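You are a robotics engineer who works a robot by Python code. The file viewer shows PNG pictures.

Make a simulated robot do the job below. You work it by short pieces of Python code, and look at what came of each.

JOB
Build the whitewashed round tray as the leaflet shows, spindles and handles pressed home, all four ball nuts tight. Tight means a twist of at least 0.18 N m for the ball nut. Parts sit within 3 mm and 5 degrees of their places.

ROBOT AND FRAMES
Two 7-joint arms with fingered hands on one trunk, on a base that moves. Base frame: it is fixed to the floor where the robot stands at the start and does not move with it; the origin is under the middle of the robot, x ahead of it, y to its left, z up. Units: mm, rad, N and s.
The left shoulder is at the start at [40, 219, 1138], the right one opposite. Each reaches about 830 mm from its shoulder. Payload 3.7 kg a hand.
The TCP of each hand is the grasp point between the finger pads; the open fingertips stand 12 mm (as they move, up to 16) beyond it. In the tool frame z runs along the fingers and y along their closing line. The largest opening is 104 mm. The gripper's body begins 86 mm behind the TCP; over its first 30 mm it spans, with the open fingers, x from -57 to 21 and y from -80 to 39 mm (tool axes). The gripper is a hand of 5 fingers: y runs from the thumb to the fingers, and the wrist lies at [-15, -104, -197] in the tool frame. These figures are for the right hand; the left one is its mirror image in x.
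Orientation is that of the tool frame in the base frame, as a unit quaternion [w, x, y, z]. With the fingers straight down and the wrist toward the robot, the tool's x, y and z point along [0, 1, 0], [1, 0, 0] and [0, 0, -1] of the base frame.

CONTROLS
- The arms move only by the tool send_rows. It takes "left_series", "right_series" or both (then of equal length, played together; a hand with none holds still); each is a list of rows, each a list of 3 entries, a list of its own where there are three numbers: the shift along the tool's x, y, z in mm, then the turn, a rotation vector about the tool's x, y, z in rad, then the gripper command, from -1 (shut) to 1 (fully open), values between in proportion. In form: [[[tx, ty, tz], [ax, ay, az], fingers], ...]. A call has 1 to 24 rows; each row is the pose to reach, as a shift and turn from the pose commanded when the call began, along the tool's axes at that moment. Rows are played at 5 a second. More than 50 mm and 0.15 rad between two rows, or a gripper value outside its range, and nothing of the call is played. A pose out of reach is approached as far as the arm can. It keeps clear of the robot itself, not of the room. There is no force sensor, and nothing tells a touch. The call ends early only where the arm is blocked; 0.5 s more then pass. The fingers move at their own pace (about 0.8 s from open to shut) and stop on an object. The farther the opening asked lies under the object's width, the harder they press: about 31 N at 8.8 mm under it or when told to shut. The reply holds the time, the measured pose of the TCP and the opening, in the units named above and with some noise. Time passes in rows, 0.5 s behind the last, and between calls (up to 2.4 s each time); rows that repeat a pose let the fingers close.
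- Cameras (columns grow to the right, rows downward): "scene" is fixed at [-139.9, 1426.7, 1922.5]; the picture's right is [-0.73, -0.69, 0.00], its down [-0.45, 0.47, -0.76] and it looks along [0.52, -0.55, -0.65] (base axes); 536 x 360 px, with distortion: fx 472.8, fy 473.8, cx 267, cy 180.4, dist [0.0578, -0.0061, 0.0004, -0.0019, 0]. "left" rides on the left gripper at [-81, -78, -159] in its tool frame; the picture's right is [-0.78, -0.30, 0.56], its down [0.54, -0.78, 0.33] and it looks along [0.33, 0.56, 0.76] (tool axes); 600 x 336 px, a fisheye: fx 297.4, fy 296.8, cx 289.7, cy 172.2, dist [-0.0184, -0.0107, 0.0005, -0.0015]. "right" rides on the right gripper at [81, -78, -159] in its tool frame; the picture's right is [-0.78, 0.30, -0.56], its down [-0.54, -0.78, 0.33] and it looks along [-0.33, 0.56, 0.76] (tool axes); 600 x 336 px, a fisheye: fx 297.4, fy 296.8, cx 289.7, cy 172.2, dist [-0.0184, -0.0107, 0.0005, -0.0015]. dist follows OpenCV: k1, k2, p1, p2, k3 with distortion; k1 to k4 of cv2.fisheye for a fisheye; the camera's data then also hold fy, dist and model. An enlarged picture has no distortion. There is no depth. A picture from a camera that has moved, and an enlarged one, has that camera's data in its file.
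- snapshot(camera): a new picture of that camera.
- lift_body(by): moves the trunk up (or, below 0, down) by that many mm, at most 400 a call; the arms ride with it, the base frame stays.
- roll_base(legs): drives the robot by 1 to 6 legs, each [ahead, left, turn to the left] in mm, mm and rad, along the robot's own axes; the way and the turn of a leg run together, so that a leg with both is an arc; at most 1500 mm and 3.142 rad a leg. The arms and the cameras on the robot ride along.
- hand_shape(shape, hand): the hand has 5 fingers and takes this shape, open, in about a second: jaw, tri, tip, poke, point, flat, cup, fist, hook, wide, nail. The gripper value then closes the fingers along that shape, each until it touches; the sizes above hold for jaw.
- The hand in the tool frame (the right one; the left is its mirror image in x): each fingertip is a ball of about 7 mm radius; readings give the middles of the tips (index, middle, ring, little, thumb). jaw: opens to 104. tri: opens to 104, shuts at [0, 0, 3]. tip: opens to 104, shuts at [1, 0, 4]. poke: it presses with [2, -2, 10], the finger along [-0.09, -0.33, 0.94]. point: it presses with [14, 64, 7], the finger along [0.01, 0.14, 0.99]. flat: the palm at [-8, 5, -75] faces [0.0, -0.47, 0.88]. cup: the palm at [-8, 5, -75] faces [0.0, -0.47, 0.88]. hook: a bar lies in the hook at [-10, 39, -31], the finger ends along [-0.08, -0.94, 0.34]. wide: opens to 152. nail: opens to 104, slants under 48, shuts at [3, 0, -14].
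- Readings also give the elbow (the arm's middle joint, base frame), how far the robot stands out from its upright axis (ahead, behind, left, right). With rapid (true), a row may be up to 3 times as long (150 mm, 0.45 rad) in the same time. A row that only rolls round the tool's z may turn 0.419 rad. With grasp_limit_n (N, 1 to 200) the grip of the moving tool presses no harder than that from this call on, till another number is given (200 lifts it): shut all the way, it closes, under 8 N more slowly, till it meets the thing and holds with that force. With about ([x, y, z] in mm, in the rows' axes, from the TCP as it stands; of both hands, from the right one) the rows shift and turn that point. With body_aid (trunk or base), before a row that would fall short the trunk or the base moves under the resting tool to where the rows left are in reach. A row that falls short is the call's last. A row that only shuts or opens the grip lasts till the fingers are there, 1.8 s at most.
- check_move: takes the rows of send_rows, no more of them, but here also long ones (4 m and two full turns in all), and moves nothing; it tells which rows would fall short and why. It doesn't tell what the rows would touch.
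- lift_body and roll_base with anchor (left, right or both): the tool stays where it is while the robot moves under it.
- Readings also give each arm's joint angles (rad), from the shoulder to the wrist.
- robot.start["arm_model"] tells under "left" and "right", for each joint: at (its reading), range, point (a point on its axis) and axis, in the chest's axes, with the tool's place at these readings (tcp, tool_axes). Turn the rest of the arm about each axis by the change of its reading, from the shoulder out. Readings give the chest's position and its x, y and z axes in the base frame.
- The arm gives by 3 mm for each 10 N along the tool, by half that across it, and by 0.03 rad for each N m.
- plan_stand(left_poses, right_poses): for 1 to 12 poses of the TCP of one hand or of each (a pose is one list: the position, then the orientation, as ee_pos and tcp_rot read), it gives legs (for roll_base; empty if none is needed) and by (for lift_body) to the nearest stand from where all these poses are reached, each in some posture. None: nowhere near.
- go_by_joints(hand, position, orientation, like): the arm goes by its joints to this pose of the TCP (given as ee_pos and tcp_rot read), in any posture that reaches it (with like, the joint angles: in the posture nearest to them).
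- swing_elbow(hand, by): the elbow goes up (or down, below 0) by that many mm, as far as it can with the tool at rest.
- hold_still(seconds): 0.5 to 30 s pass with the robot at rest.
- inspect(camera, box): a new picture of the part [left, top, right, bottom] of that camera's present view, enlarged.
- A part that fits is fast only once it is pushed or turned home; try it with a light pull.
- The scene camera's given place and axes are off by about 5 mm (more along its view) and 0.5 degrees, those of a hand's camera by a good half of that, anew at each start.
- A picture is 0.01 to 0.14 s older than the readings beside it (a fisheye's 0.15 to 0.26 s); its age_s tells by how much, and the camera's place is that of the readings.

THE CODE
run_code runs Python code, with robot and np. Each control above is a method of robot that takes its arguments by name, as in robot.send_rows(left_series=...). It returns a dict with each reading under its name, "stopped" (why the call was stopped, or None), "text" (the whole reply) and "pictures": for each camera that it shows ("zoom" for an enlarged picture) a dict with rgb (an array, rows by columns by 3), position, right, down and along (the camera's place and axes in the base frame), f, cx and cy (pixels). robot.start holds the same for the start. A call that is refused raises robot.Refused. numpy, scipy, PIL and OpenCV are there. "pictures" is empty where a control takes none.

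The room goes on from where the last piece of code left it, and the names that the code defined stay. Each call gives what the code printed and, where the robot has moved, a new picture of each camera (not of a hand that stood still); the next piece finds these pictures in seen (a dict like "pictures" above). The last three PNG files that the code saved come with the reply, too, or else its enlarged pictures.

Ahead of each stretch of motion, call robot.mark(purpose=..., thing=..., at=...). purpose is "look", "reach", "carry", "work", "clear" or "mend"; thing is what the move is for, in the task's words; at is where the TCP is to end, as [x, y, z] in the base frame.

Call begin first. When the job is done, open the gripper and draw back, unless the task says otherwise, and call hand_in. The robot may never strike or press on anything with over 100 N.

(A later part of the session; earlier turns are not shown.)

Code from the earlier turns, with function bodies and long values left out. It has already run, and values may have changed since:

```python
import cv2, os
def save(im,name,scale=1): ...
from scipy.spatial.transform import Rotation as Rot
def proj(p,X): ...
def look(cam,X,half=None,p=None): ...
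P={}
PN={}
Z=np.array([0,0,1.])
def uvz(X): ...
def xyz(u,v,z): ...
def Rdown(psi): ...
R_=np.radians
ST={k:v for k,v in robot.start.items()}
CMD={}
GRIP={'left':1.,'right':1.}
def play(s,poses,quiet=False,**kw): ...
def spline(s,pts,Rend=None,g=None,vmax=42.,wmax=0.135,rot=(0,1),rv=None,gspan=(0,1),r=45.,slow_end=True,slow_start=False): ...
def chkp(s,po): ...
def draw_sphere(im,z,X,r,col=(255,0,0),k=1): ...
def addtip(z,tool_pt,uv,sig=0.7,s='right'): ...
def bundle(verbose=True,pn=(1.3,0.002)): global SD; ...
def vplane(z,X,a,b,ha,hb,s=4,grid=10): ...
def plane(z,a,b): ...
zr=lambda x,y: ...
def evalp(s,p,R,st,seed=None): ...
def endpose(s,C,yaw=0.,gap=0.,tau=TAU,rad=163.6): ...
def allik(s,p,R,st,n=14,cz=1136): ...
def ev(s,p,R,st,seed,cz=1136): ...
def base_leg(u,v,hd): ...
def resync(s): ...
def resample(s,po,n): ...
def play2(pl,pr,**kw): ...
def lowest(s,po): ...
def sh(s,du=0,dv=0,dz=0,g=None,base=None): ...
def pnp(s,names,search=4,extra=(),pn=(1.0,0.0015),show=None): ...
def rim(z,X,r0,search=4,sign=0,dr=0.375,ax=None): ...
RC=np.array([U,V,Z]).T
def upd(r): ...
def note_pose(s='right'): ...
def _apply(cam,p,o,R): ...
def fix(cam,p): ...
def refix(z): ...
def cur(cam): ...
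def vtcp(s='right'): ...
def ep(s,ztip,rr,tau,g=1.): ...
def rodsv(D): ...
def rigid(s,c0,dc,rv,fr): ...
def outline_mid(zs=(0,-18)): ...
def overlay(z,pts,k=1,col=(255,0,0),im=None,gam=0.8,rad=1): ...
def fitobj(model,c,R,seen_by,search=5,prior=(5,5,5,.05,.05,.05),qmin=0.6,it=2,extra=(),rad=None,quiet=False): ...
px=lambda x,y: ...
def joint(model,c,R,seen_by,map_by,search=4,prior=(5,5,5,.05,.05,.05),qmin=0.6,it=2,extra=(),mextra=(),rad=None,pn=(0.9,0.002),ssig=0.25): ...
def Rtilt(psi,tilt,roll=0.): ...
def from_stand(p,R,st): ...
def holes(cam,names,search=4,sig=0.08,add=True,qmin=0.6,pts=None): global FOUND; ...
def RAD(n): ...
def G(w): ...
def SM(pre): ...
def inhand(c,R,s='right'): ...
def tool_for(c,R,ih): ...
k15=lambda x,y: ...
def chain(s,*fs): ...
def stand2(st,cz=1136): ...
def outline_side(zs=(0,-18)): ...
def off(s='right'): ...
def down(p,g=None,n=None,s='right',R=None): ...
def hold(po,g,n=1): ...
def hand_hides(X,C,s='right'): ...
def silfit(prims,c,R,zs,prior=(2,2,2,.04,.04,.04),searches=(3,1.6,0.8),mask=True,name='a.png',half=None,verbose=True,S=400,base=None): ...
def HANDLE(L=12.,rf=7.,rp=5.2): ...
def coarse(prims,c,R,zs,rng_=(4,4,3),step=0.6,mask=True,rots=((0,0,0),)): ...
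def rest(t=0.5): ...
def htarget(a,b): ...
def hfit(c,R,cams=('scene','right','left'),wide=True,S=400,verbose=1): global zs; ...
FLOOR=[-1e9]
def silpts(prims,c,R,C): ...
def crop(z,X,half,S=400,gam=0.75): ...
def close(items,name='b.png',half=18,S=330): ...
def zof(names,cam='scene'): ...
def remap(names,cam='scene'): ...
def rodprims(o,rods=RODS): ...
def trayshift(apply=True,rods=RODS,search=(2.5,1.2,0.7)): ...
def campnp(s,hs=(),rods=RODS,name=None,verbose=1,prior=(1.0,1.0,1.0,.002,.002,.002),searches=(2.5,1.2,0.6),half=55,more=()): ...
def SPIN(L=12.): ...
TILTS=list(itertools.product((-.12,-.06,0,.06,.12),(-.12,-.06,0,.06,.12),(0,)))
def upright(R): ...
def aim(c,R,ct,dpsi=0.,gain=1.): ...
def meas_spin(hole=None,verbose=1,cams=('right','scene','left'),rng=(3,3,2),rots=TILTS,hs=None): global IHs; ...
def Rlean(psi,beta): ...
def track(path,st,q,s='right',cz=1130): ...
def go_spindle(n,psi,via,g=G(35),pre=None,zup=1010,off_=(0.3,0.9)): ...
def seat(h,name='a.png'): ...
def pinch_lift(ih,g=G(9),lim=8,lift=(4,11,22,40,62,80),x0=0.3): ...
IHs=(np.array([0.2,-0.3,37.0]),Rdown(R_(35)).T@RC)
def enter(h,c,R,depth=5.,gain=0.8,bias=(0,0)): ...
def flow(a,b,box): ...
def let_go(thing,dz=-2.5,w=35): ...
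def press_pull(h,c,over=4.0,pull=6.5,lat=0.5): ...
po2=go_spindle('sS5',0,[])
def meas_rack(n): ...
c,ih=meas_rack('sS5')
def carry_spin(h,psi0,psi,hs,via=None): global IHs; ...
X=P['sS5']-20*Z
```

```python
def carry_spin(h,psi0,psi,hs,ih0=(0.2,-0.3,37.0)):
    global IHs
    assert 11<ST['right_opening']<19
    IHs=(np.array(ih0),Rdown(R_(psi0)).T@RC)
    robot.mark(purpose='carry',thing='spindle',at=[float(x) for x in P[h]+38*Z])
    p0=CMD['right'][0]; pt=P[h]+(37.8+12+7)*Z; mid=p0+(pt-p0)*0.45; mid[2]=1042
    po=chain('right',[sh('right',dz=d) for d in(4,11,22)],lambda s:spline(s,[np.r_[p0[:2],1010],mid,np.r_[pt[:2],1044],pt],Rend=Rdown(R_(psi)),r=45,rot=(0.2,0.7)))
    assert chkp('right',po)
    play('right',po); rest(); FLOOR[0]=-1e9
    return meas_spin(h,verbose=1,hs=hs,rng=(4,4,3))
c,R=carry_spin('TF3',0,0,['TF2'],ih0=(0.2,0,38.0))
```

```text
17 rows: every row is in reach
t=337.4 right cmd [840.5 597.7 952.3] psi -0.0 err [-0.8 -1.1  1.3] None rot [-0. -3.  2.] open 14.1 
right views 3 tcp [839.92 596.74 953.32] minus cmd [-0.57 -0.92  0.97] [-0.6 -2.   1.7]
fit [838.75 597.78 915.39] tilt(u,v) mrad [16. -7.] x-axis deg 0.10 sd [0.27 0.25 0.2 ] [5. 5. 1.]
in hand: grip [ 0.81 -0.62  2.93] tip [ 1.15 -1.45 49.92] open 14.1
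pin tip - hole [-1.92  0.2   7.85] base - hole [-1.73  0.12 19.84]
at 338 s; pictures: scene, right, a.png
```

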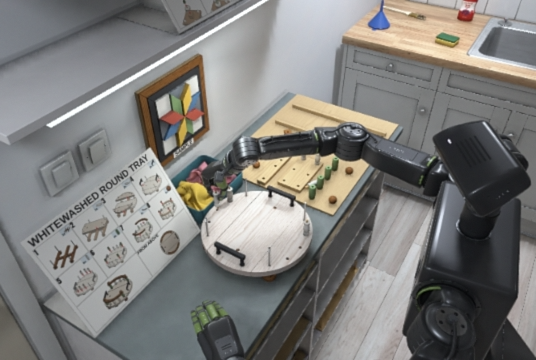

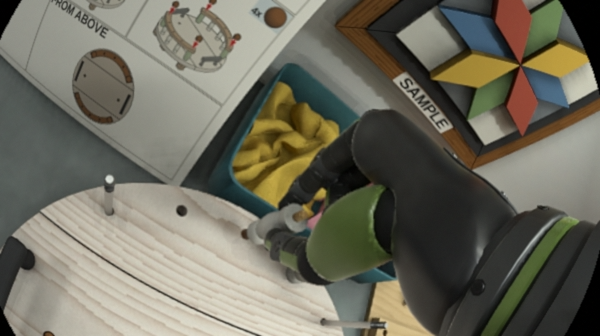

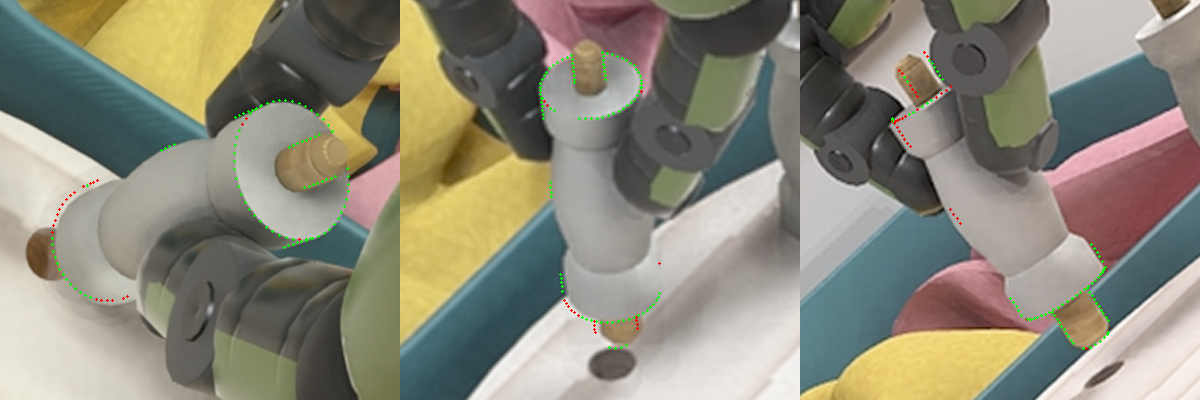

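```python
X=c+22*R[:,2]
zs=[look('right',X,half=55),look('scene',X),look('left',X)]
fine=[(a,b,0) for a in np.arange(-.06,.061,.02) for b in np.arange(-.06,.061,.02)]
c2,R2=coarse(SPIN(),c,R,zs,rng_=(2,2,1.5),step=0.4,rots=fine)
c2,R2=silfit(SPIN(),c2,R2,zs,prior=(2,2,2,.06,.06,.001),searches=(1.6,1.0,0.7),verbose=2)
print('pin tip - hole',uvz(c2-12*R2[:,2]-P['TF3']).round(2))
```

```text
fit [838.82 597.73 915.37] tilt(u,v) mrad [14. -6.] x-axis deg 0.10 sd [0.25 0.23 0.19] [5. 5. 1.]
   right {'tp': (16, 0.17), 'tf': (50, -0.05), 'head': (14, 0.03), 'belly': (4, 0.01), 'base': (6, -0.26), 'bb': (26, -0.18)}
   scene {'tp': (16, 0.1), 'tf': (45, 0.05), 'head': (10, 0.06), 'belly': (4, 0.09), 'base': (6, -0.29), 'bb': (25, -0.08), 'pin': (8, -0.02), 'tip': (4, 0.15)}
   left {'tp': (16, -0.14), 'tf': (20, -0.32), 'head': (7, 0.57), 'belly': (4, 0.56), 'base': (10, 0.0), 'bb': (26, 0.15), 'pin': (20, 0.05), 'tip': (8, 0.04)}
pin tip - hole [-1.84  0.14  7.82]
at 338 s; pictures: a.png
```

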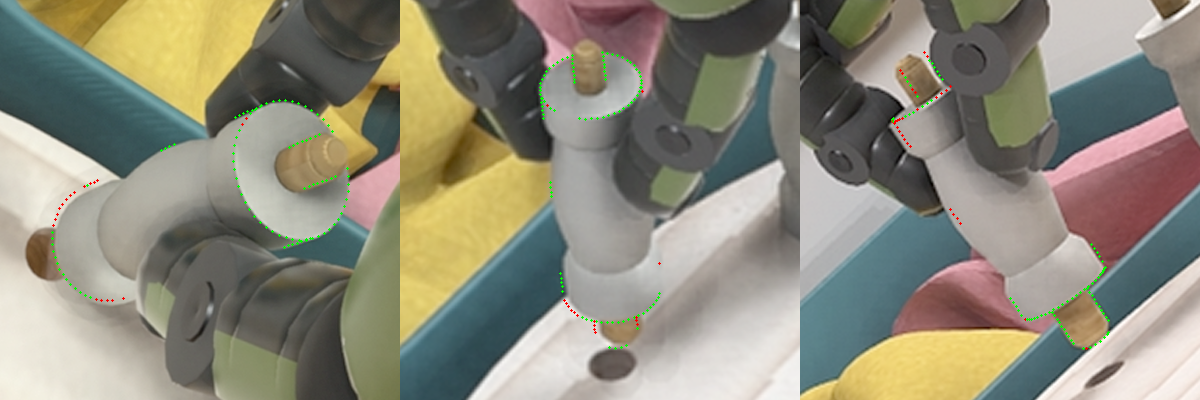

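```python
c,R=enter('TF3',c2,R2,gain=1.0,bias=(0.2,0))
```

```text
t=339.1 right cmd [841.8 597.8 939.5] psi 0.0 err [-1.1 -1.6  0.4] None rot [1. 1. 0.] open 11.3 
fit [839.3  599.85 902.05] tilt(u,v) mrad [ 14. -48.] x-axis deg 0.06 sd [0.27 0.26 0.2 ] [6. 5. 1.]
in hand: grip [ 1.46 -1.39  2.38] tip [ 3.94 -2.62 49.3 ] open 11.3
pin tip - hole [-1.35  2.76 -5.48] base - hole [-1.19  2.18  6.5 ]
at 340 s; pictures: scene, right, a.png
```

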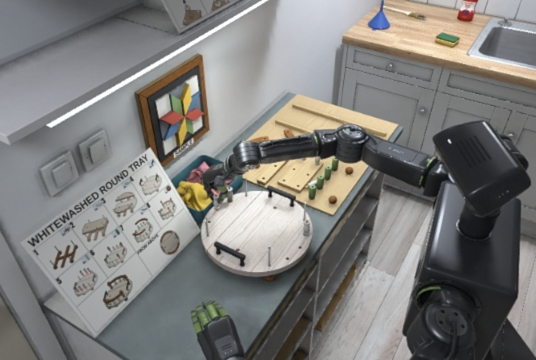

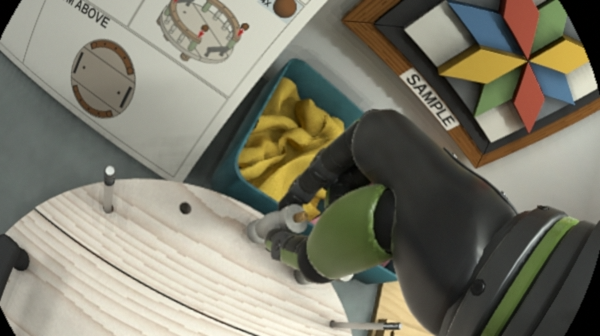

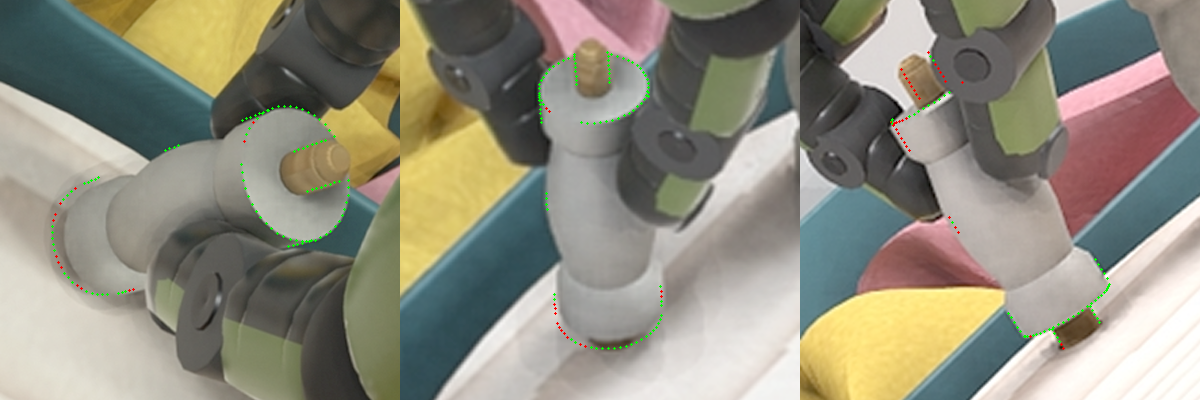

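```python
X=P['TF3']+29*Z
zs=[look('right',X,half=55),look('scene',X),look('left',X)]
c,R=silfit(SPIN(),P['TF3']+6.7*Z,RC,zs,prior=(0.7,0.7,2,.03,.03,.001),searches=(1.4,1.0,0.7),verbose=2,name='c.png')
print(uvz(c-P['TF3']).round(2),np.array(ST['right_fingertips'])[[0,4]].tolist())
IHs=inhand(c,R)
if np.linalg.norm((c-P['TF3'])[:2])<1.3: press_pull('TF3',c)
```

```text
fit [840.59 597.9  901.71] tilt(u,v) mrad [ -7. -12.] x-axis deg -0.00 sd [0.23 0.24 0.22] [5. 5. 1.]
   right {'tp': (16, 0.15), 'tf': (48, -0.07), 'head': (14, -0.02), 'belly': (4, 0.2), 'base': (8, -0.33), 'bb': (26, -0.08)}
   scene {'tp': (16, 0.02), 'tf': (44, 0.06), 'head': (10, -0.0), 'belly': (4, 0.18), 'base': (10, 0.02), 'bb': (26, -0.07)}
   left {'tp': (16, 0.4), 'tf': (19, -0.17), 'head': (7, 0.49), 'belly': (4, 0.31), 'base': (10, -0.0), 'bb': (26, 0.14), 'pin': (10, -0.22)}
[0.1  0.23 6.17] [[1.0, 11.8, 4.0], [0.0, -13.9, 2.8]]
t=340.6 right cmd [841.8 597.7 929.4] psi 0.0 err [-0.9  0.2  3.7] None rot [ 1. -2.  0.] open 11.3 
pressed:
in hand: grip [ 0.59 -0.8   2.28] tip [ 0.65 -1.29 49.28] open 11.3
pin tip - hole [ -0.49   1.12 -11.18] base - hole [-0.54  1.16  0.82]
t=341.8 right cmd [841.8 597.7 935.9] psi 0.0 err [-0.2 -1.2 -1.3] None rot [2. 4. 2.] open 11.1 
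pulled:
in hand: grip [ 0.26 -0.81  4.24] tip [ 0.45 -0.88 51.24] open 11.2
pin tip - hole [  0.79   0.58 -11.  ] base - hole [0.66 0.59 1.  ]
scene px (5/mm): spindle (0.968, array([ 3.35, -4.35])) plank (0.999, array([ 2.21, -2.96]))
left px (5/mm): spindle (0.99, array([-1.79, -4.18])) plank (0.995, array([-7.03,  1.11]))
at 342 s; pictures: scene, right, c.png, a.png, b.png
```

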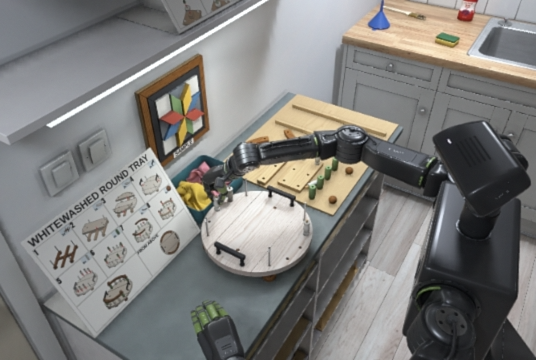

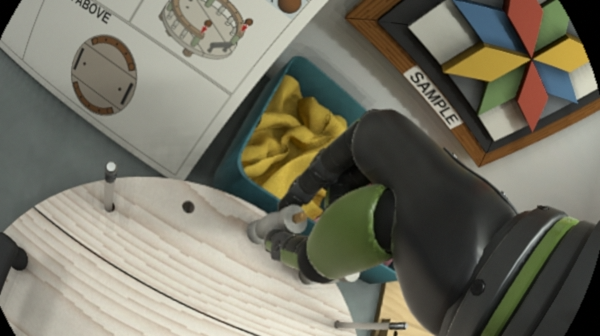

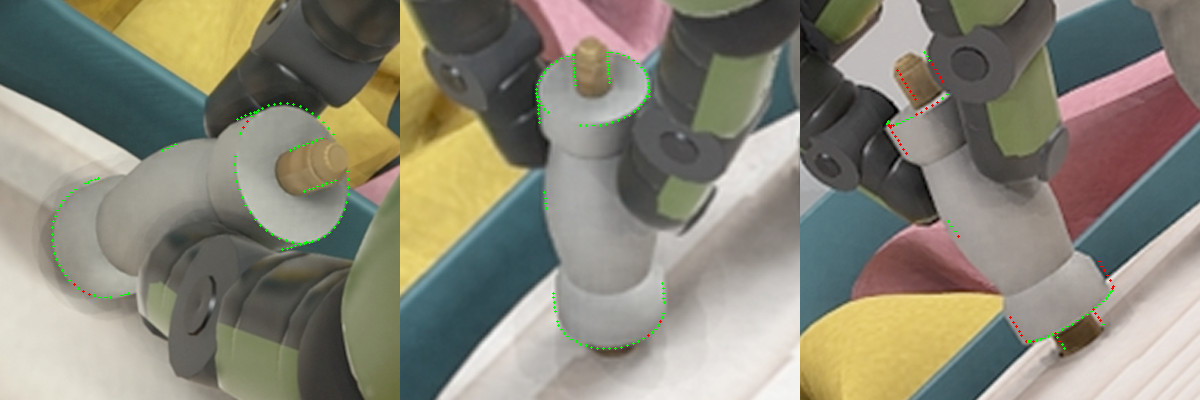

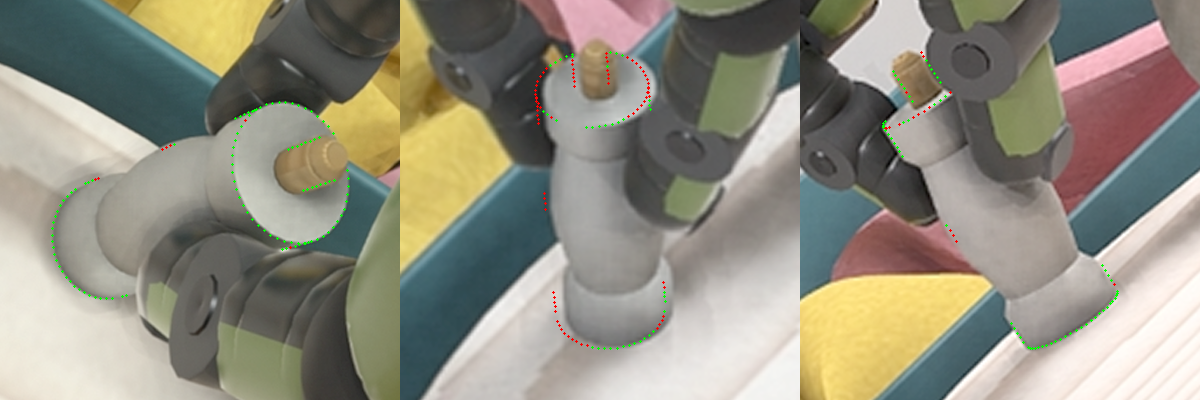

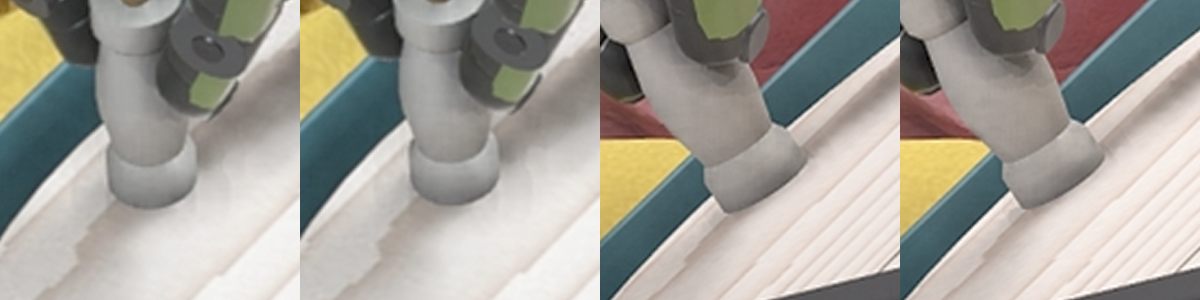

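```python
let_go('spindle')
robot.mark(purpose='reach',thing='spindle',at=[float(x) for x in P['sS6']-12*Z])
po2=go_spindle('sS6',30,[],off_=(0.3,0.4))
po2[-1]=(po2[-1][0]-0.5*Z,)+po2[-1][1:]
if chkp('right',po2): play('right',po2)
rest()
c,ih=meas_rack('sS6')
remap(['TN3','TN4','TF2'])
seat('TF3',name='b.png')
```

```text
17 rows: every row is in reach
t=348.4 right cmd [696.7 197.7 901. ] psi 30.0 err [ 0.3 -2.1 -1.1] None rot [ 7. -0. -1.] open 33.1 
fit [696.12 196.6  862.42] tilt(u,v) mrad [ 0. -0.] x-axis deg 0.00 sd [0.57 0.2  0.97] [3. 4. 1.]
in hand [ 0.59 -0.32  2.43] tips [[0.1, 24.3, 3.6], [0.5, -26.8, 2.9]]
TN3 [0.01 0.  ]; TN4 [0.   0.01]; TF2 [ 0.06 -0.62]; 
TF3 base - hole [ 0.61 -1.48 -0.28] tilt [-9. 10.]
at 349 s; pictures: scene, right, a.png, b.png
```

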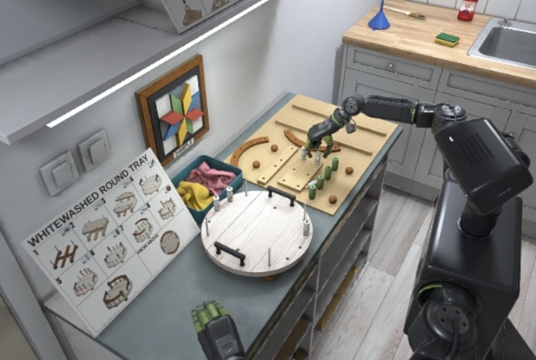

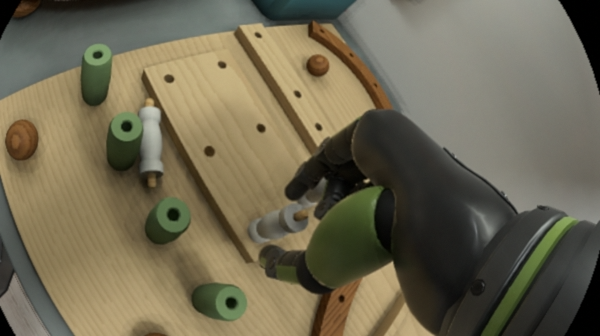

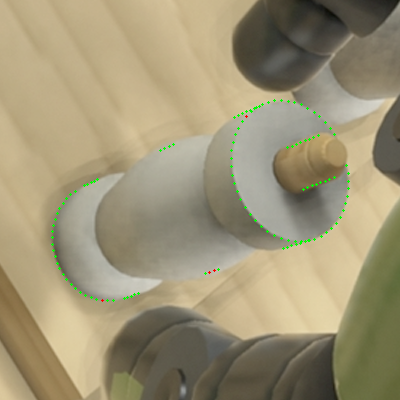

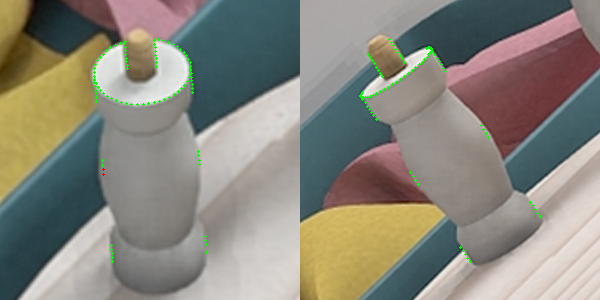

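```python
pinch_lift(np.array([0.9,-0.5,0]))
c,R=carry_spin('TF2',30,10,[],ih0=(0.2,0,37.0))
```

```text
t=350.9 right cmd [696.1 198.  901. ] psi 30.0 err [ 0.4 -0.5 -0.7] None rot [ 7. -0. -1.] open 15.3 
tips [[1.0, 13.3, 4.2], [0.1, -13.8, 1.6]]
19 rows: every row is in reach
t=355.7 right cmd [830.4 651.4 952.3] psi 10.0 err [ 0.7 -0.9 -0.3] None rot [-1. -1. -0.] open 15.3 
right views 1 tcp [828.54 651.48 956.37] minus cmd [-1.86  0.11  4.03] [-1.2 -0.8  0.6]
fit [826.94 653.08 917.25] tilt(u,v) mrad [ 85. -37.] x-axis deg -19.97 sd [0.28 0.24 0.15] [5. 6. 1.]
in hand: grip [0.05 1.39 4.27] tip [ 2.53 -2.26 51.06] open 15.3
pin tip - hole [-4.48  2.15  9.77] base - hole [-3.46  1.7  21.72]
at 356 s; pictures: scene, right, a.png
```

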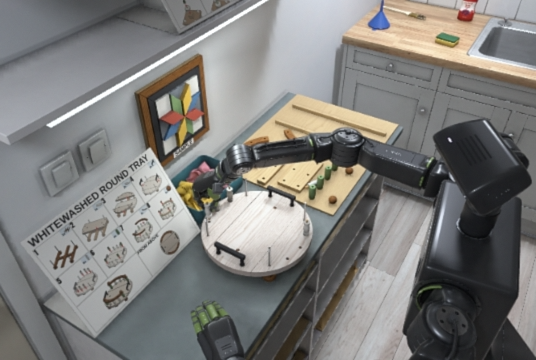

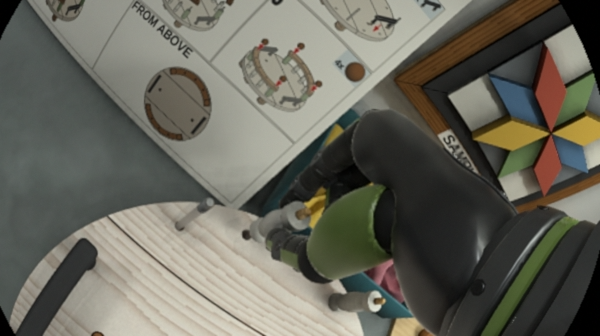

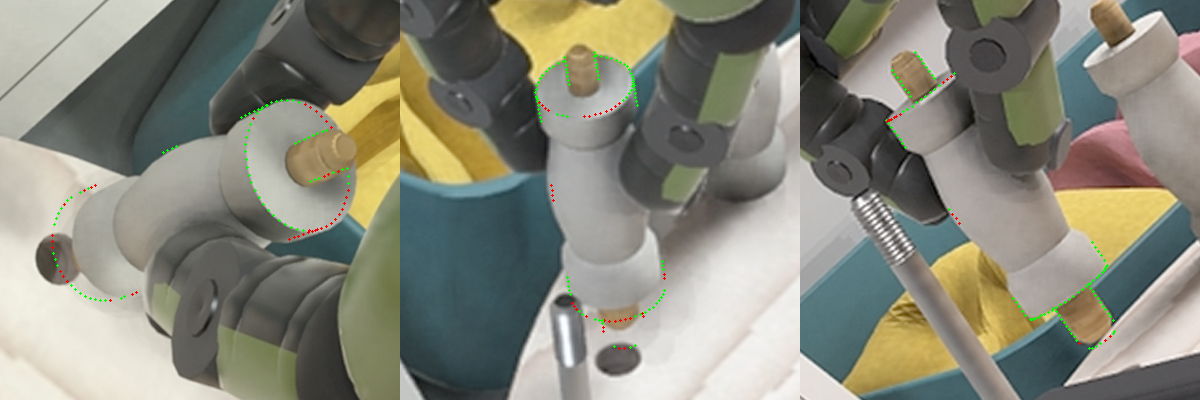

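```python
pid=note_pose('right'); PN.pop(pid,None)
pnp('right',['TF2','RfL'],search=3)
IHs=(np.array([0.2,0,37.0]),Rdown(R_(30)).T@RC)
c,R=meas_spin('TF2',verbose=2,rng=(3,3,3))
```

```text
right pnp n=1 maxres 0.1 tcp [830.4 651.1 952.4] minus cmd [-0.  -0.3  0.1] [-1.4 -0.6  0.5]
fit [829.79 650.93 917.03] tilt(u,v) mrad [21. 20.] x-axis deg -20.01 sd [0.19 0.16 0.16] [4. 4. 1.]
   right {'tp': (16, 0.15), 'tf': (49, -0.06), 'head': (14, 0.02), 'belly': (4, 0.5), 'base': (5, 0.01), 'bb': (25, 0.03)}
   scene {'tp': (15, 0.05), 'tf': (48, 0.09), 'head': (14, 0.13), 'belly': (3, 0.34), 'base': (10, 0.2), 'bb': (26, -0.19), 'pin': (6, -0.2), 'tip': (4, -0.47)}
   left {'tp': (16, 0.04), 'tf': (21, -0.06), 'head': (7, -0.01), 'belly': (4, 0.32), 'base': (10, 0.03), 'bb': (26, 0.01), 'pin': (20, 0.18), 'tip': (8, -0.13)}
in hand: grip [0.49 0.25 0.39] tip [-0.18 -0.91 47.38] open 15.3
pin tip - hole [-0.87 -0.68  9.5 ] base - hole [-0.61 -0.44 21.5 ]
at 356 s; pictures: a.png
```

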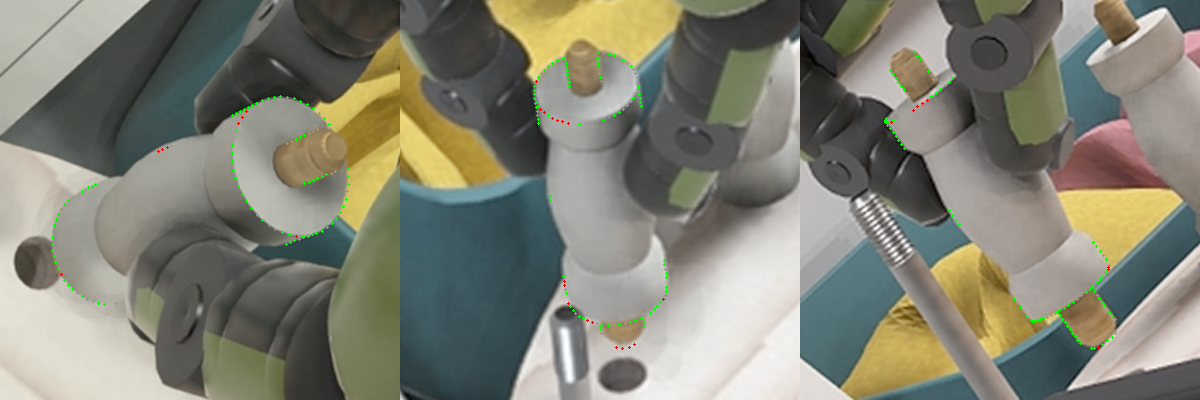

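```python
def meas_in(h,s=7.,name='a.png'):
    global IHs
    X=P[h]+(s+22)*Z; FLOOR[0]=895.7
    zs=[z for z in(look('right',X,half=55),look('scene',X),look('left',X)) if z is not None]
    c,R=silfit(SPIN(),P[h]+s*Z,RC,zs,prior=(1,1,2,.04,.04,.001),searches=(1.8,1.1,0.7),verbose=1,name=name)
    print('base - hole',uvz(c-P[h]).round(2),'open',ST['right_opening']); IHs=inhand(c,R); return c,R
def enter(h,c,R,depth=5.,gain=0.9,bias=(0,0)):
    pt,Rt=aim(c,R,P[h]+(12-depth)*Z+xyz(bias[0],bias[1],0),gain=gain); p0=CMD['right'][0]; gap=(c-12*R[:,2]-P[h])[2]; g=GRIP['right']
    po=[(np.r_[pt[:2],p0[2]-gap*0.45],Rt,g),(np.r_[pt[:2],p0[2]-gap+0.3],Rt,g),(np.r_[pt[:2],pt[2]+2.2],Rt,g),(pt,Rt,g)]
    play('right',po); rest()
    return meas_in(h,12-depth)
c,R=enter('TF2',c,R)
```

```text
t=357.4 right cmd [830.3 651.2 937.8] psi 10.0 err [ 0.6 -2.  -0. ] None rot [0. 0. 2.] open 15.3 
fit [830.82 650.51 901.47] tilt(u,v) mrad [  6. -14.] x-axis deg 0.00 sd [0.24 0.21 0.17] [5. 6. 1.]
base - hole [ 0.42 -0.87  5.94] open 15.3
at 358 s; pictures: scene, right, a.png
```

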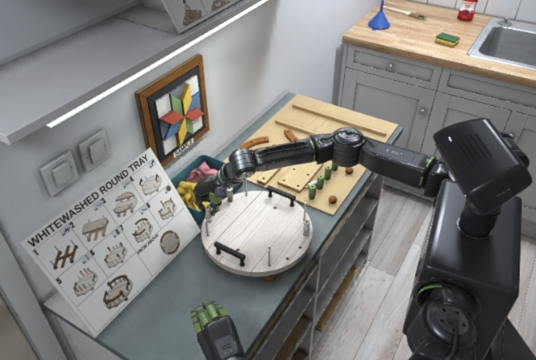

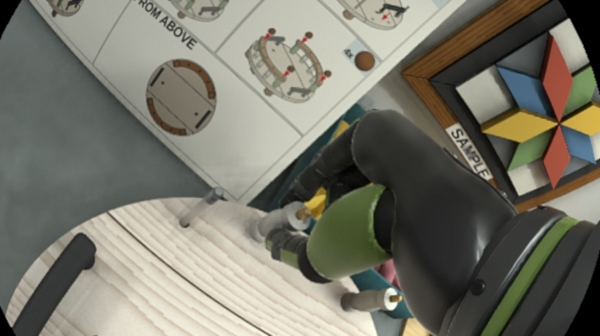

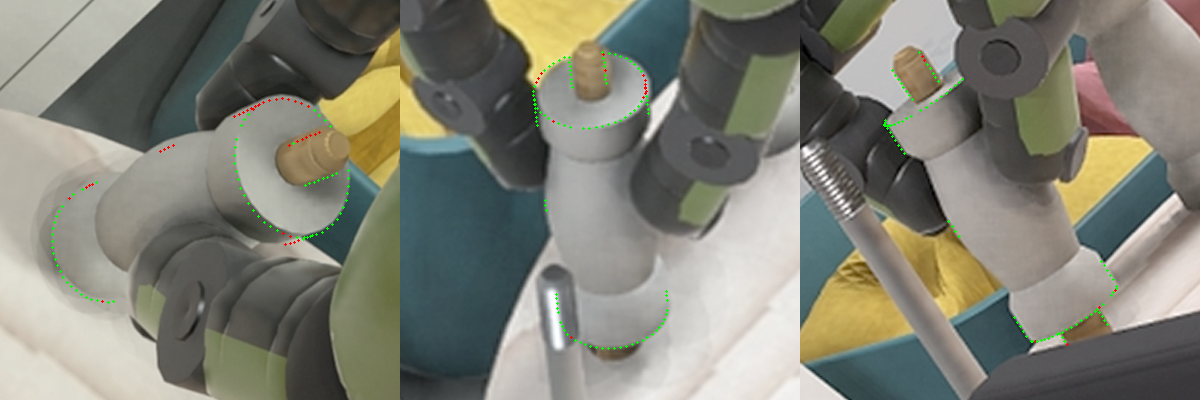

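```python
def press_pull(h,c,over=4.0,pull=6.7,lat=0.3):
    d=(c-P[h]); gap=d[2]; sft=-lat*np.r_[d[:2],0]; p0,R0=CMD['right']; g=GRIP['right']
    robot.mark(purpose='work',thing='spindle',at=[float(x) for x in p0-(gap+over)*Z])
    play('right',[(p0+sft-k*Z,R0,g) for k in(gap*0.6,gap+0.7,gap+over)]); rest()
    Xs=P[h]+8*Z; zA=[look('scene',Xs),look('left',Xs)]
    print('pressed:'); meas_in(h,0,None)
    play('right',[sh('right',dz=pull/2),sh('right',dz=pull)]); rest()
    zB=[look('scene',Xs),look('left',Xs)]
    print('pulled:'); meas_in(h,1,None)
    ims=[crop(z,Xs,30,300) for z in(zA[0],zB[0],zA[1],zB[1])]; save(np.hstack(ims),'b.png'); gi=[i.astype(np.float32).mean(2) for i in ims]
    for k,nm in((0,'scene'),(2,'left')):
        try: print(nm,'px (5/mm): spindle',flow(gi[k],gi[k+1],(110,100,190,175)),'plank',flow(gi[k],gi[k+1],(20,215,280,290)))
        except Exception as e: print('flow failed')
press_pull('TF2',c+0.4*Z)
```

```text
t=358.8 right cmd [830.2 651.5 927.5] psi 10.0 err [-1.1 -0.9  2.5] None rot [ 5. -1.  2.] open 12.3 
pressed:
fit [830.03 652.22 895.76] tilt(u,v) mrad [-1.  6.] x-axis deg 0.00 sd [0.2  0.19 0.2 ] [4. 4. 1.]
base - hole [-0.37  0.85  0.23] open 12.3
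t=360.2 right cmd [830.2 651.5 934.2] psi 10.0 err [-0.7 -1.2 -0.5] None rot [ 1.  3. -1.] open 11.8 
pulled:
fit [830.74 650.94 896.42] tilt(u,v) mrad [ 7. -8.] x-axis deg 0.00 sd [0.19 0.17 0.2 ] [4. 4. 1.]
base - hole [ 0.34 -0.43  0.89] open 11.7
scene px (5/mm): spindle (0.941, array([-0.6 , -5.35])) plank (0.998, array([-0.87, -5.8 ]))
left px (5/mm): spindle (0.931, array([ 0.6 , -4.49])) plank (0.909, array([ 3.04, -0.47]))
at 361 s; pictures: scene, right, b.png
```

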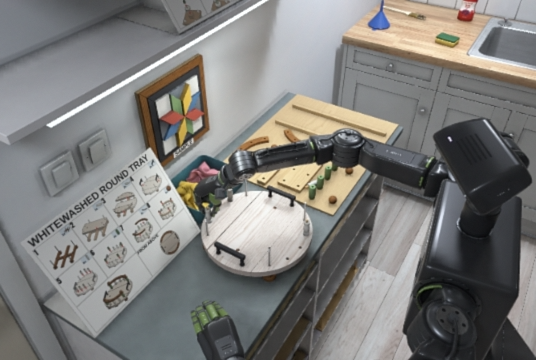

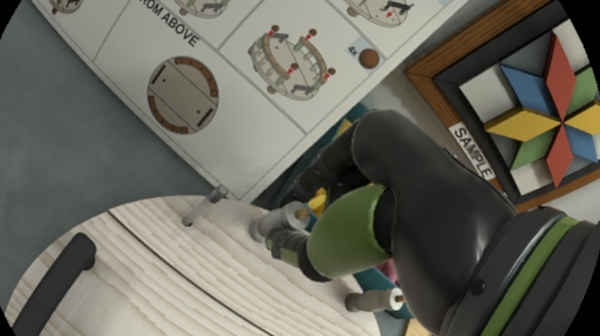

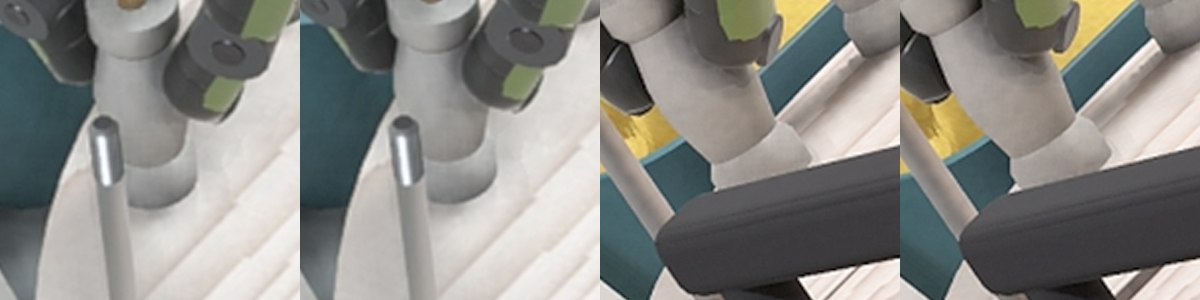

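```python
let_go('spindle')
print([ (n,uvz(P[n]).round(1)) for n in ['G1','G2','G3','G4']])
tgt=P['G2']+xyz(0.3,0.9,0); tgt[2]=884.5
robot.mark(purpose='mend',thing='sleeve beside the fallen spindle',at=[float(x) for x in tgt])
p0=CMD['right'][0]
po=spline('right',[np.r_[p0[:2],1010],np.r_[tgt[:2],985],tgt],Rend=Rdown(0),r=40,slow_start=True,rot=(0.2,0.75),g=G(40),gspan=(0.3,0.7))
print(np.array([uvz(p) for p,_,_ in po]).round(0).tolist())
if chkp('right',po): play('right',po)
rest()
seat('TF2',name='a.png')
X=P['G2']-25*Z
close([('scene',X),('right',X),('scene',P['G1']-25*Z)],half=38,S=400)
```

```text
[('G1', array([637.1, 352.3, 898.9])), ('G2', array([636.9, 294.3, 898.9])), ('G3', array([636.6, 236.4, 898.9])), ('G4', array([636.4, 178.4, 898.9]))]
[[830.0, 651.0, 942.0], [830.0, 651.0, 959.0], [830.0, 650.0, 983.0], [820.0, 633.0, 1005.0], [802.0, 600.0, 1006.0], [783.0, 565.0, 1004.0], [765.0, 530.0, 1002.0], [746.0, 495.0, 999.0], [727.0, 461.0, 997.0], [708.0, 426.0, 994.0], [689.0, 391.0, 992.0], [670.0, 356.0, 989.0], [651.0, 321.0, 986.0], [638.0, 297.0, 960.0], [637.0, 295.0, 923.0], [637.0, 295.0, 898.0], [637.0, 295.0, 884.0]]
17 rows: every row is in reach
t=366.5 right cmd [637.2 295.2 884.5] psi 0.0 err [-0.2 -1.2 -1.8] None rot [ 1. -2.  4.] open 39.2 
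TF2 base - hole [ 0.81  0.08 -0.46] tilt [-11.   3.]
at 367 s; pictures: scene, right, a.png, b.png
```

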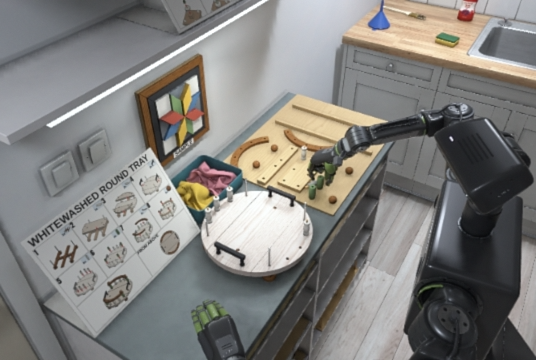

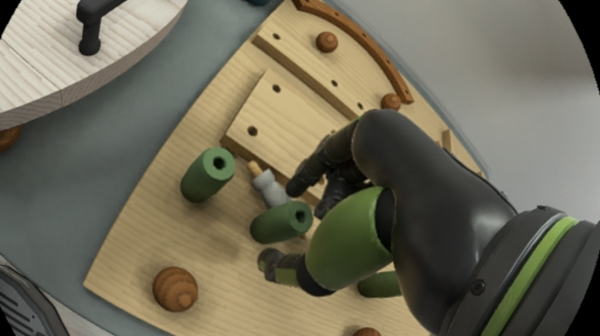

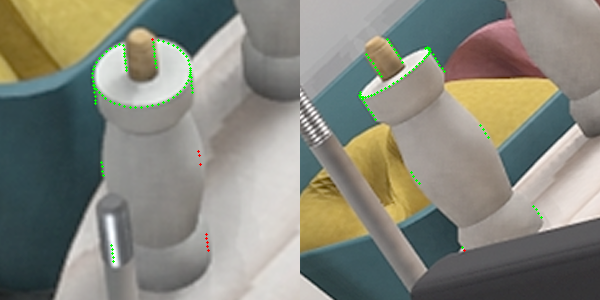

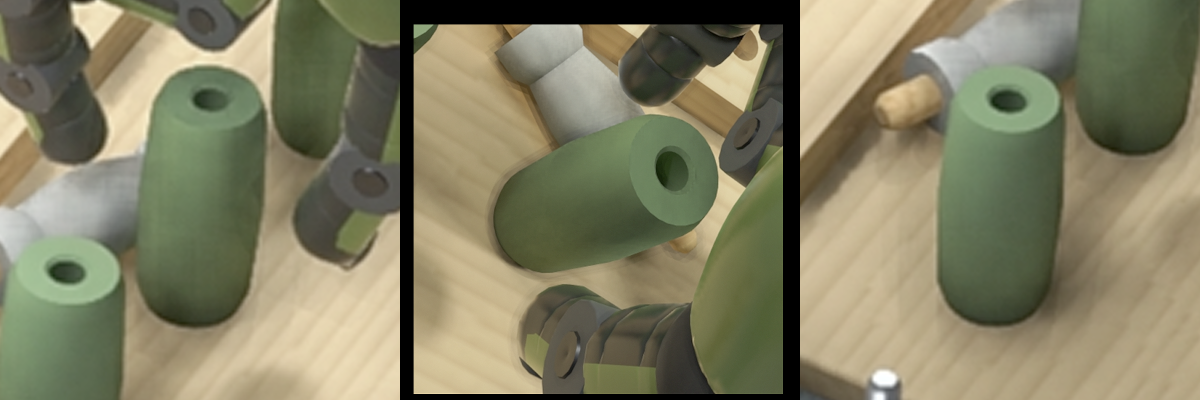

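```python
def SLV(re=10.0,rb=12.0): return [('tf','top',0,0,re,50),('hole','top',0,0,3.3,50),('belly','cyl',0,0,rb,20,30),('bb','bot',0,0,re,0.0)]
FLOOR[0]=-1e9
pnp('right',['G1','A1','A2'])
for n in ['G1','G2']:
    c0=P[n].copy(); c0[2]=849.3
    zs=[look('right',c0+25*Z,half=55),look('scene',c0+25*Z)]
    c,R=silfit(SLV(),c0,RC,zs,prior=(2,2,0.3,.005,.005,.001),mask=True,name=n+'.png',verbose=2,searches=(2,1.2,0.9))
print(inhand(c+32*Z,R)[0].round(2),np.array(ST['right_fingertips'])[[0,4]].tolist())
```

```text
right pnp n=2 maxres 0.1 tcp [637.2 294.4 882.9] minus cmd [ 0.1 -0.9 -1.6] [ 2.1 -0.2  3.5]
fit [637.48 351.98 849.89] tilt(u,v) mrad [-3. 13.] x-axis deg 0.00 sd [0.23 0.24 0.31] [7. 6. 1.]
   right {'tf': (60, -0.35), 'hole': (19, -0.03), 'belly': (24, -0.21), 'bb': (30, -0.03)}
   scene {'tf': (60, -0.11), 'hole': (19, -0.1), 'belly': (24, -0.23), 'bb': (30, -0.2)}
fit [637.35 293.94 849.42] tilt(u,v) mrad [-17.  24.] x-axis deg 0.01 sd [0.25 0.25 0.41] [7. 6. 1.]
   right {'tf': (57, -0.33), 'hole': (19, -0.0), 'belly': (24, -0.2), 'bb': (30, 0.01)}
   scene {'tf': (48, -0.17), 'hole': (19, -0.11), 'belly': (24, -0.15), 'bb': (30, -0.51)}
[-0.42  0.1   1.51] [[-0.6, 27.3, 3.6], [0.9, -28.1, 1.9]]
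at 367 s; pictures: G1.png, G2.png
```

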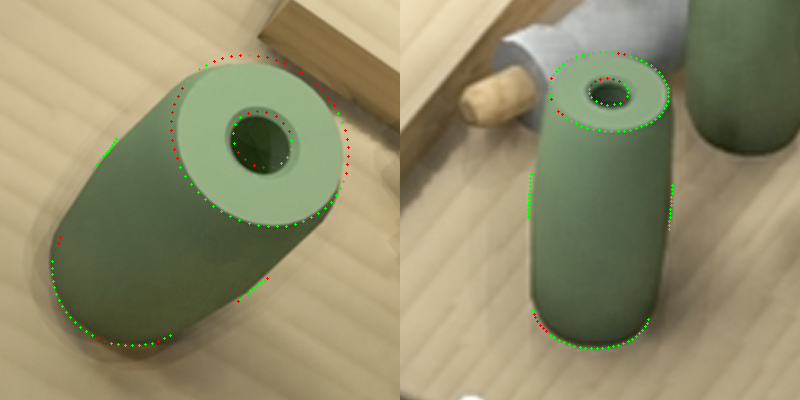

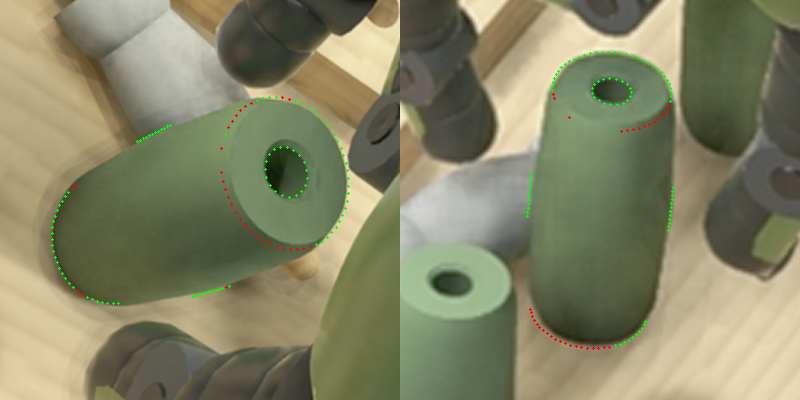

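```python
def SLV(re=9.6,rb=11.8): return [('tf','top',0,0,re,50),('hole','top',0,0,3.25,50),('belly','cyl',0,0,rb,21,29),('bb','bot',0,0,re,0.0)]
play('right',[sh('right',dv=-0.3,g=G(33)),sh('right',dv=-0.3,g=G(17)),sh('right',dv=-0.3,g=G(17))],grasp_limit_n=8)
print(np.array(ST['right_fingertips'])[[0,4]].tolist())
assert 19<ST['right_opening']<27
p0=CMD['right'][0]; tgt=xyz(742,302,p0[2]+14.2+5)
robot.mark(purpose='mend',thing='sleeve set aside on the rack',at=[float(x) for x in tgt-5*Z])
po=spline('right',[p0+38*Z,np.r_[tgt[:2],p0[2]+42],tgt],r=18,slow_start=True,vmax=35)
play('right',po); rest()
def meas_slv(ih=None,cams=('right','scene','left'),verbose=1,rng=(3,3,3)):
    global IHs
    ih=ih or IHs; p,Rt=vtcp(); c0=p+Rt@ih[0]; R0=Rt@ih[1]; X=c0+25*R0[:,2]
    zs=[z for z in (look(k,X,half=55 if k=='right' else None) for k in cams) if z is not None]
    c,R=coarse(SLV(),c0,R0,zs,rng_=rng,rots=TILTS)
    c,R=silfit(SLV(),c,R,zs,prior=(2,2,2,.06,.06,.001),verbose=verbose,searches=(2,1.2,0.7))
    IHs=inhand(c,R); print('in hand: grip',inhand(c+32*R[:,2],R)[0].round(2),'foot',IHs[0].round(2),'open',ST['right_opening']); return c,R
c,R=meas_slv((np.array([0,0,33.6]),Rdown(0).T@RC),cams=('right','scene'),verbose=2)
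```

```text
t=368.9 right cmd [637.2 294.9 884.5] psi 0.0 err [-0.4 -0.1 -1.4] None rot [ 1. -2.  4.] open 20.8 
[[0.9, 15.0, 4.0], [-0.5, -18.5, 3.1]]
t=370.8 right cmd [742.  302.  903.7] psi 0.0 err [-1.1 -1.4 -0.2] None rot [ 1. -2.  4.] open 20.7 
fit [741.61 300.96 870.13] tilt(u,v) mrad [-16.  17.] x-axis deg 0.25 sd [0.26 0.27 0.42] [7. 6. 1.]
   right {'tf': (56, -0.12), 'hole': (19, 0.15), 'belly': (10, -0.03), 'bb': (25, 0.0)}
   scene {'tf': (51, -0.1), 'hole': (19, 0.01), 'belly': (3, -0.07), 'bb': (28, -0.21)}
in hand: grip [-0.04 -0.72  0.91] foot [-0.61 -0.2  32.9 ] open 20.7
at 371 s; pictures: scene, right, a.png
```

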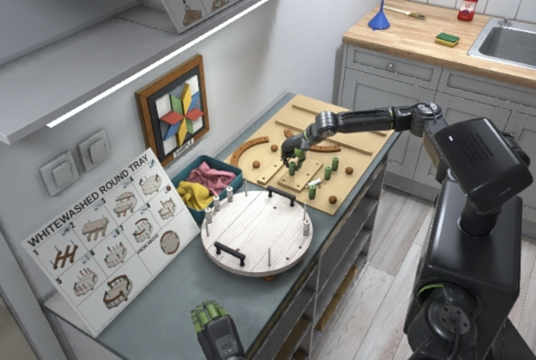

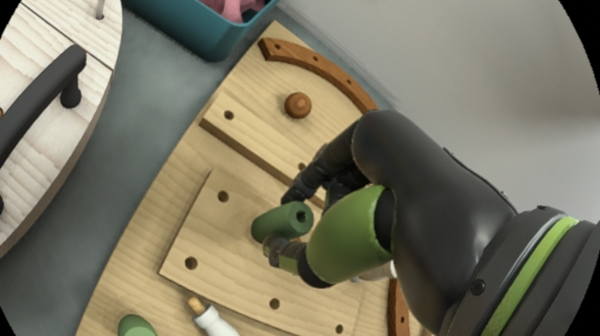

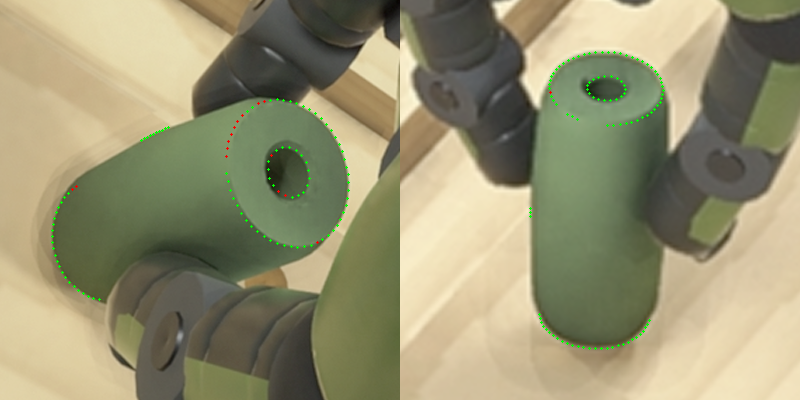

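```python
p,Rt=vtcp(); X=p+Rt@np.array([-25,10,-45.])
zs=[look('scene',X),look('left',X),look('right',X,half=50)]
F=np.array(ST['right_fingertips']); print(F)
ims=[]
for z in zs:
    s=z['f']/((X-z['position'])@z['along']); cc=proj(z,X); k=250/(50*s); im=crop(z,X,50,500,gam=0.5)
    for f in F:
        uv=(proj(z,p+Rt@f)-cc)*k+250; cv2.circle(im,(int(uv[0]),int(uv[1])),3,(255,0,0),-1)
    for q in [(-39,4,-38),(-48.5,-6,-38),(-48.5,14,-38),(-58,4,-38)]:
        uv=(proj(z,p+Rt@np.array(q,float))-cc)*k+250; cv2.circle(im,(int(uv[0]),int(uv[1])),3,(255,255,0),-1)
    ims.append(im)
save(np.hstack(ims),'b.png')
```

```text
[[  0.9  15.    4. ]
 [ -7.9  -2.9 -57.9]
 [-25.2  -4.5 -65.9]
 [-37.3  -4.2 -70.1]
 [ -0.5 -18.5   3.1]]
at 371 s; pictures: b.png
```

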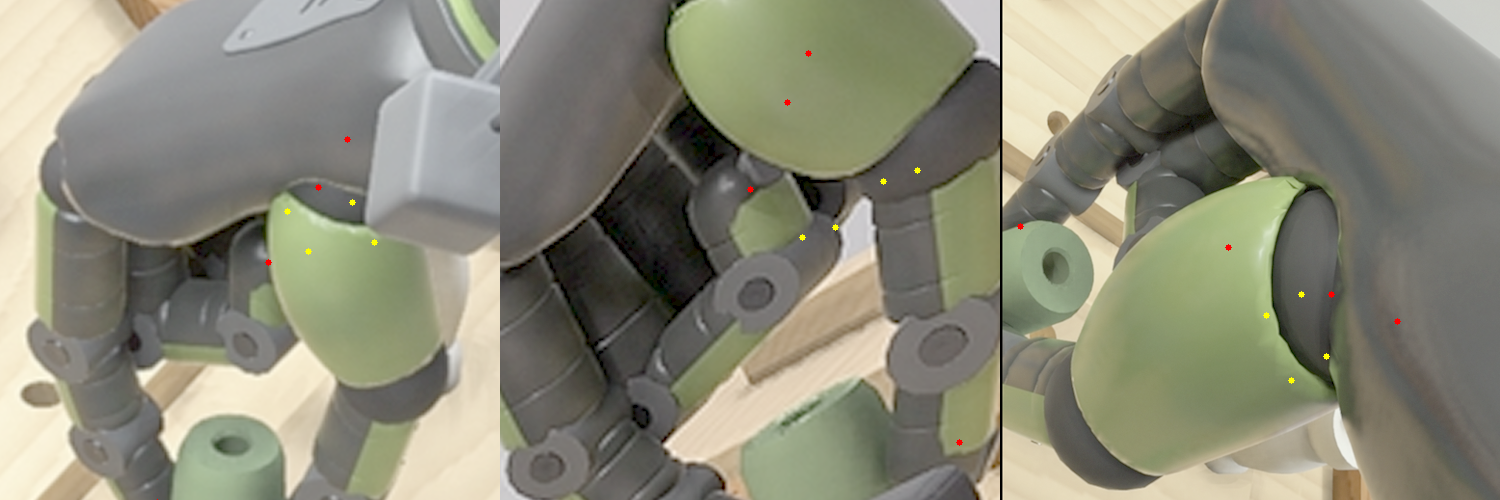

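```python
def path_R(s,pts,Rf,g=None,gspan=(0,1),vmax=42.,wmax=0.135,r=45.,slow_start=False,slow_end=True):
    """like spline, with the orientation given as a function of the way gone"""
    p0,R0=CMD[s]; Q=[p0]+[np.asarray(p,float) for p in pts]; D=[Q[0]]
    for i in range(1,len(Q)-1):
        a,b=Q[i]-Q[i-1],Q[i+1]-Q[i]; la,lb=np.linalg.norm(a),np.linalg.norm(b); rr=min(r,la*(0.5 if i>1 else 0.7),lb*(0.5 if i<len(Q)-2 else 0.7))
        A,C=Q[i]-a/la*rr,Q[i]+b/lb*rr; D+=[(1-t)**2*A+2*t*(1-t)*Q[i]+t*t*C for t in np.linspace(0,1,9)]
    D=np.array(D+[Q[-1]]); S=np.r_[0,np.cumsum(np.linalg.norm(np.diff(D,axis=0),axis=1))]; T=S[-1]; f=np.linspace(0,1,400); Rs=[Rf(x) for x in f]
    da=np.array([np.linalg.norm(Rot.from_matrix(b@a.T).as_rotvec()) for a,b in zip(Rs,Rs[1:])]); v=np.full(400,vmax)
    if slow_end: v=np.minimum(v,np.sqrt(64+28*(1-f)*T))
    if slow_start: v=np.minimum(v,np.sqrt(36+16*f*T))
    tt=np.r_[0,np.cumsum(np.maximum(np.diff(f)*T/v[1:],da/wmax))]; n=int(np.ceil(tt[-1])); g0=GRIP[s]; g=g0 if g is None else g; out=[]
    for k in range(1,n+1):
        x=np.interp(k/n*tt[-1],tt,f); out.append((np.array([np.interp(x*T,S,D[:,j]) for j in range(3)]),Rf(x),g0+(g-g0)*np.clip((x-gspan[0])/(gspan[1]-gspan[0]),0,1)))
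    return out
def ramp(x,a,b): return float(np.clip((x-a)/(b-a),0,1))
pt,Rt=aim(c,R,np.r_[c[:2],863.9],gain=0.5)
play('right',down(pt,R=Rt))
robot.mark(purpose='clear',thing='sleeve',at=[float(x) for x in pt+50*Z])
play('right',[sh('right',g=G(28)),sh('right',g=G(40))])
ax=xyz(-0.431,-0.902,0); ax/=np.linalg.norm(ax); nk=xyz(670.3,316.2,858.4)+37*ax
robot.mark(purpose='mend',thing='fallen spindle',at=[float(x) for x in nk+3*Z])
Rp=Rlean(-25.5,7); tgt=nk-Rp@np.array([0.3,0,3.3])+xyz(0.2,0.9,0)+32*Z
p0=CMD['right'][0]
po=spline('right',[p0+62*Z,np.r_[tgt[:2],p0[2]+55],tgt],Rend=Rp,r=30,slow_start=True,rot=(0.25,0.8),g=G(25),gspan=(0.35,0.7))
print(np.array([uvz(p) for p,_,_ in po]).round(0).tolist())
if chkp('right',po): play('right',po)
rest(); print(ST['right_fingertips'])
close([('scene',nk+25*Z),('right',nk+10*Z),('scene',xyz(742,302,890))],half=50,S=450)
```

```text
t=372.5 right cmd [742.3 301.7 897.5] psi 0.0 err [-0.5 -1.4 -1. ] None rot [ 1. -1.  2.] open 20.7 
t=374.1 right cmd [742.3 301.7 897.5] psi 0.0 err [-0.7 -1.6 -1.1] None rot [ 1. -1.  2.] open 40.1 
[[742.0, 302.0, 906.0], [742.0, 302.0, 921.0], [740.0, 301.0, 942.0], [721.0, 297.0, 957.0], [695.0, 292.0, 956.0], [669.0, 287.0, 951.0], [655.0, 284.0, 930.0], [655.0, 284.0, 906.0], [655.0, 284.0, 894.0]]
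9 rows: every row is in reach
t=376.4 right cmd [654.6 283.8 893.7] psi -25.5 err [-1.  -0.8 -0.5] None rot [ 2. -1. -3.] open 21.3 
[[0.4, 18.6, 3.3], [-8.4, -3.9, -47.1], [-25.0, -7.4, -56.6], [-36.6, -7.6, -61.9], [0.3, -21.6, 2.5]]
at 377 s; pictures: scene, right, b.png
```

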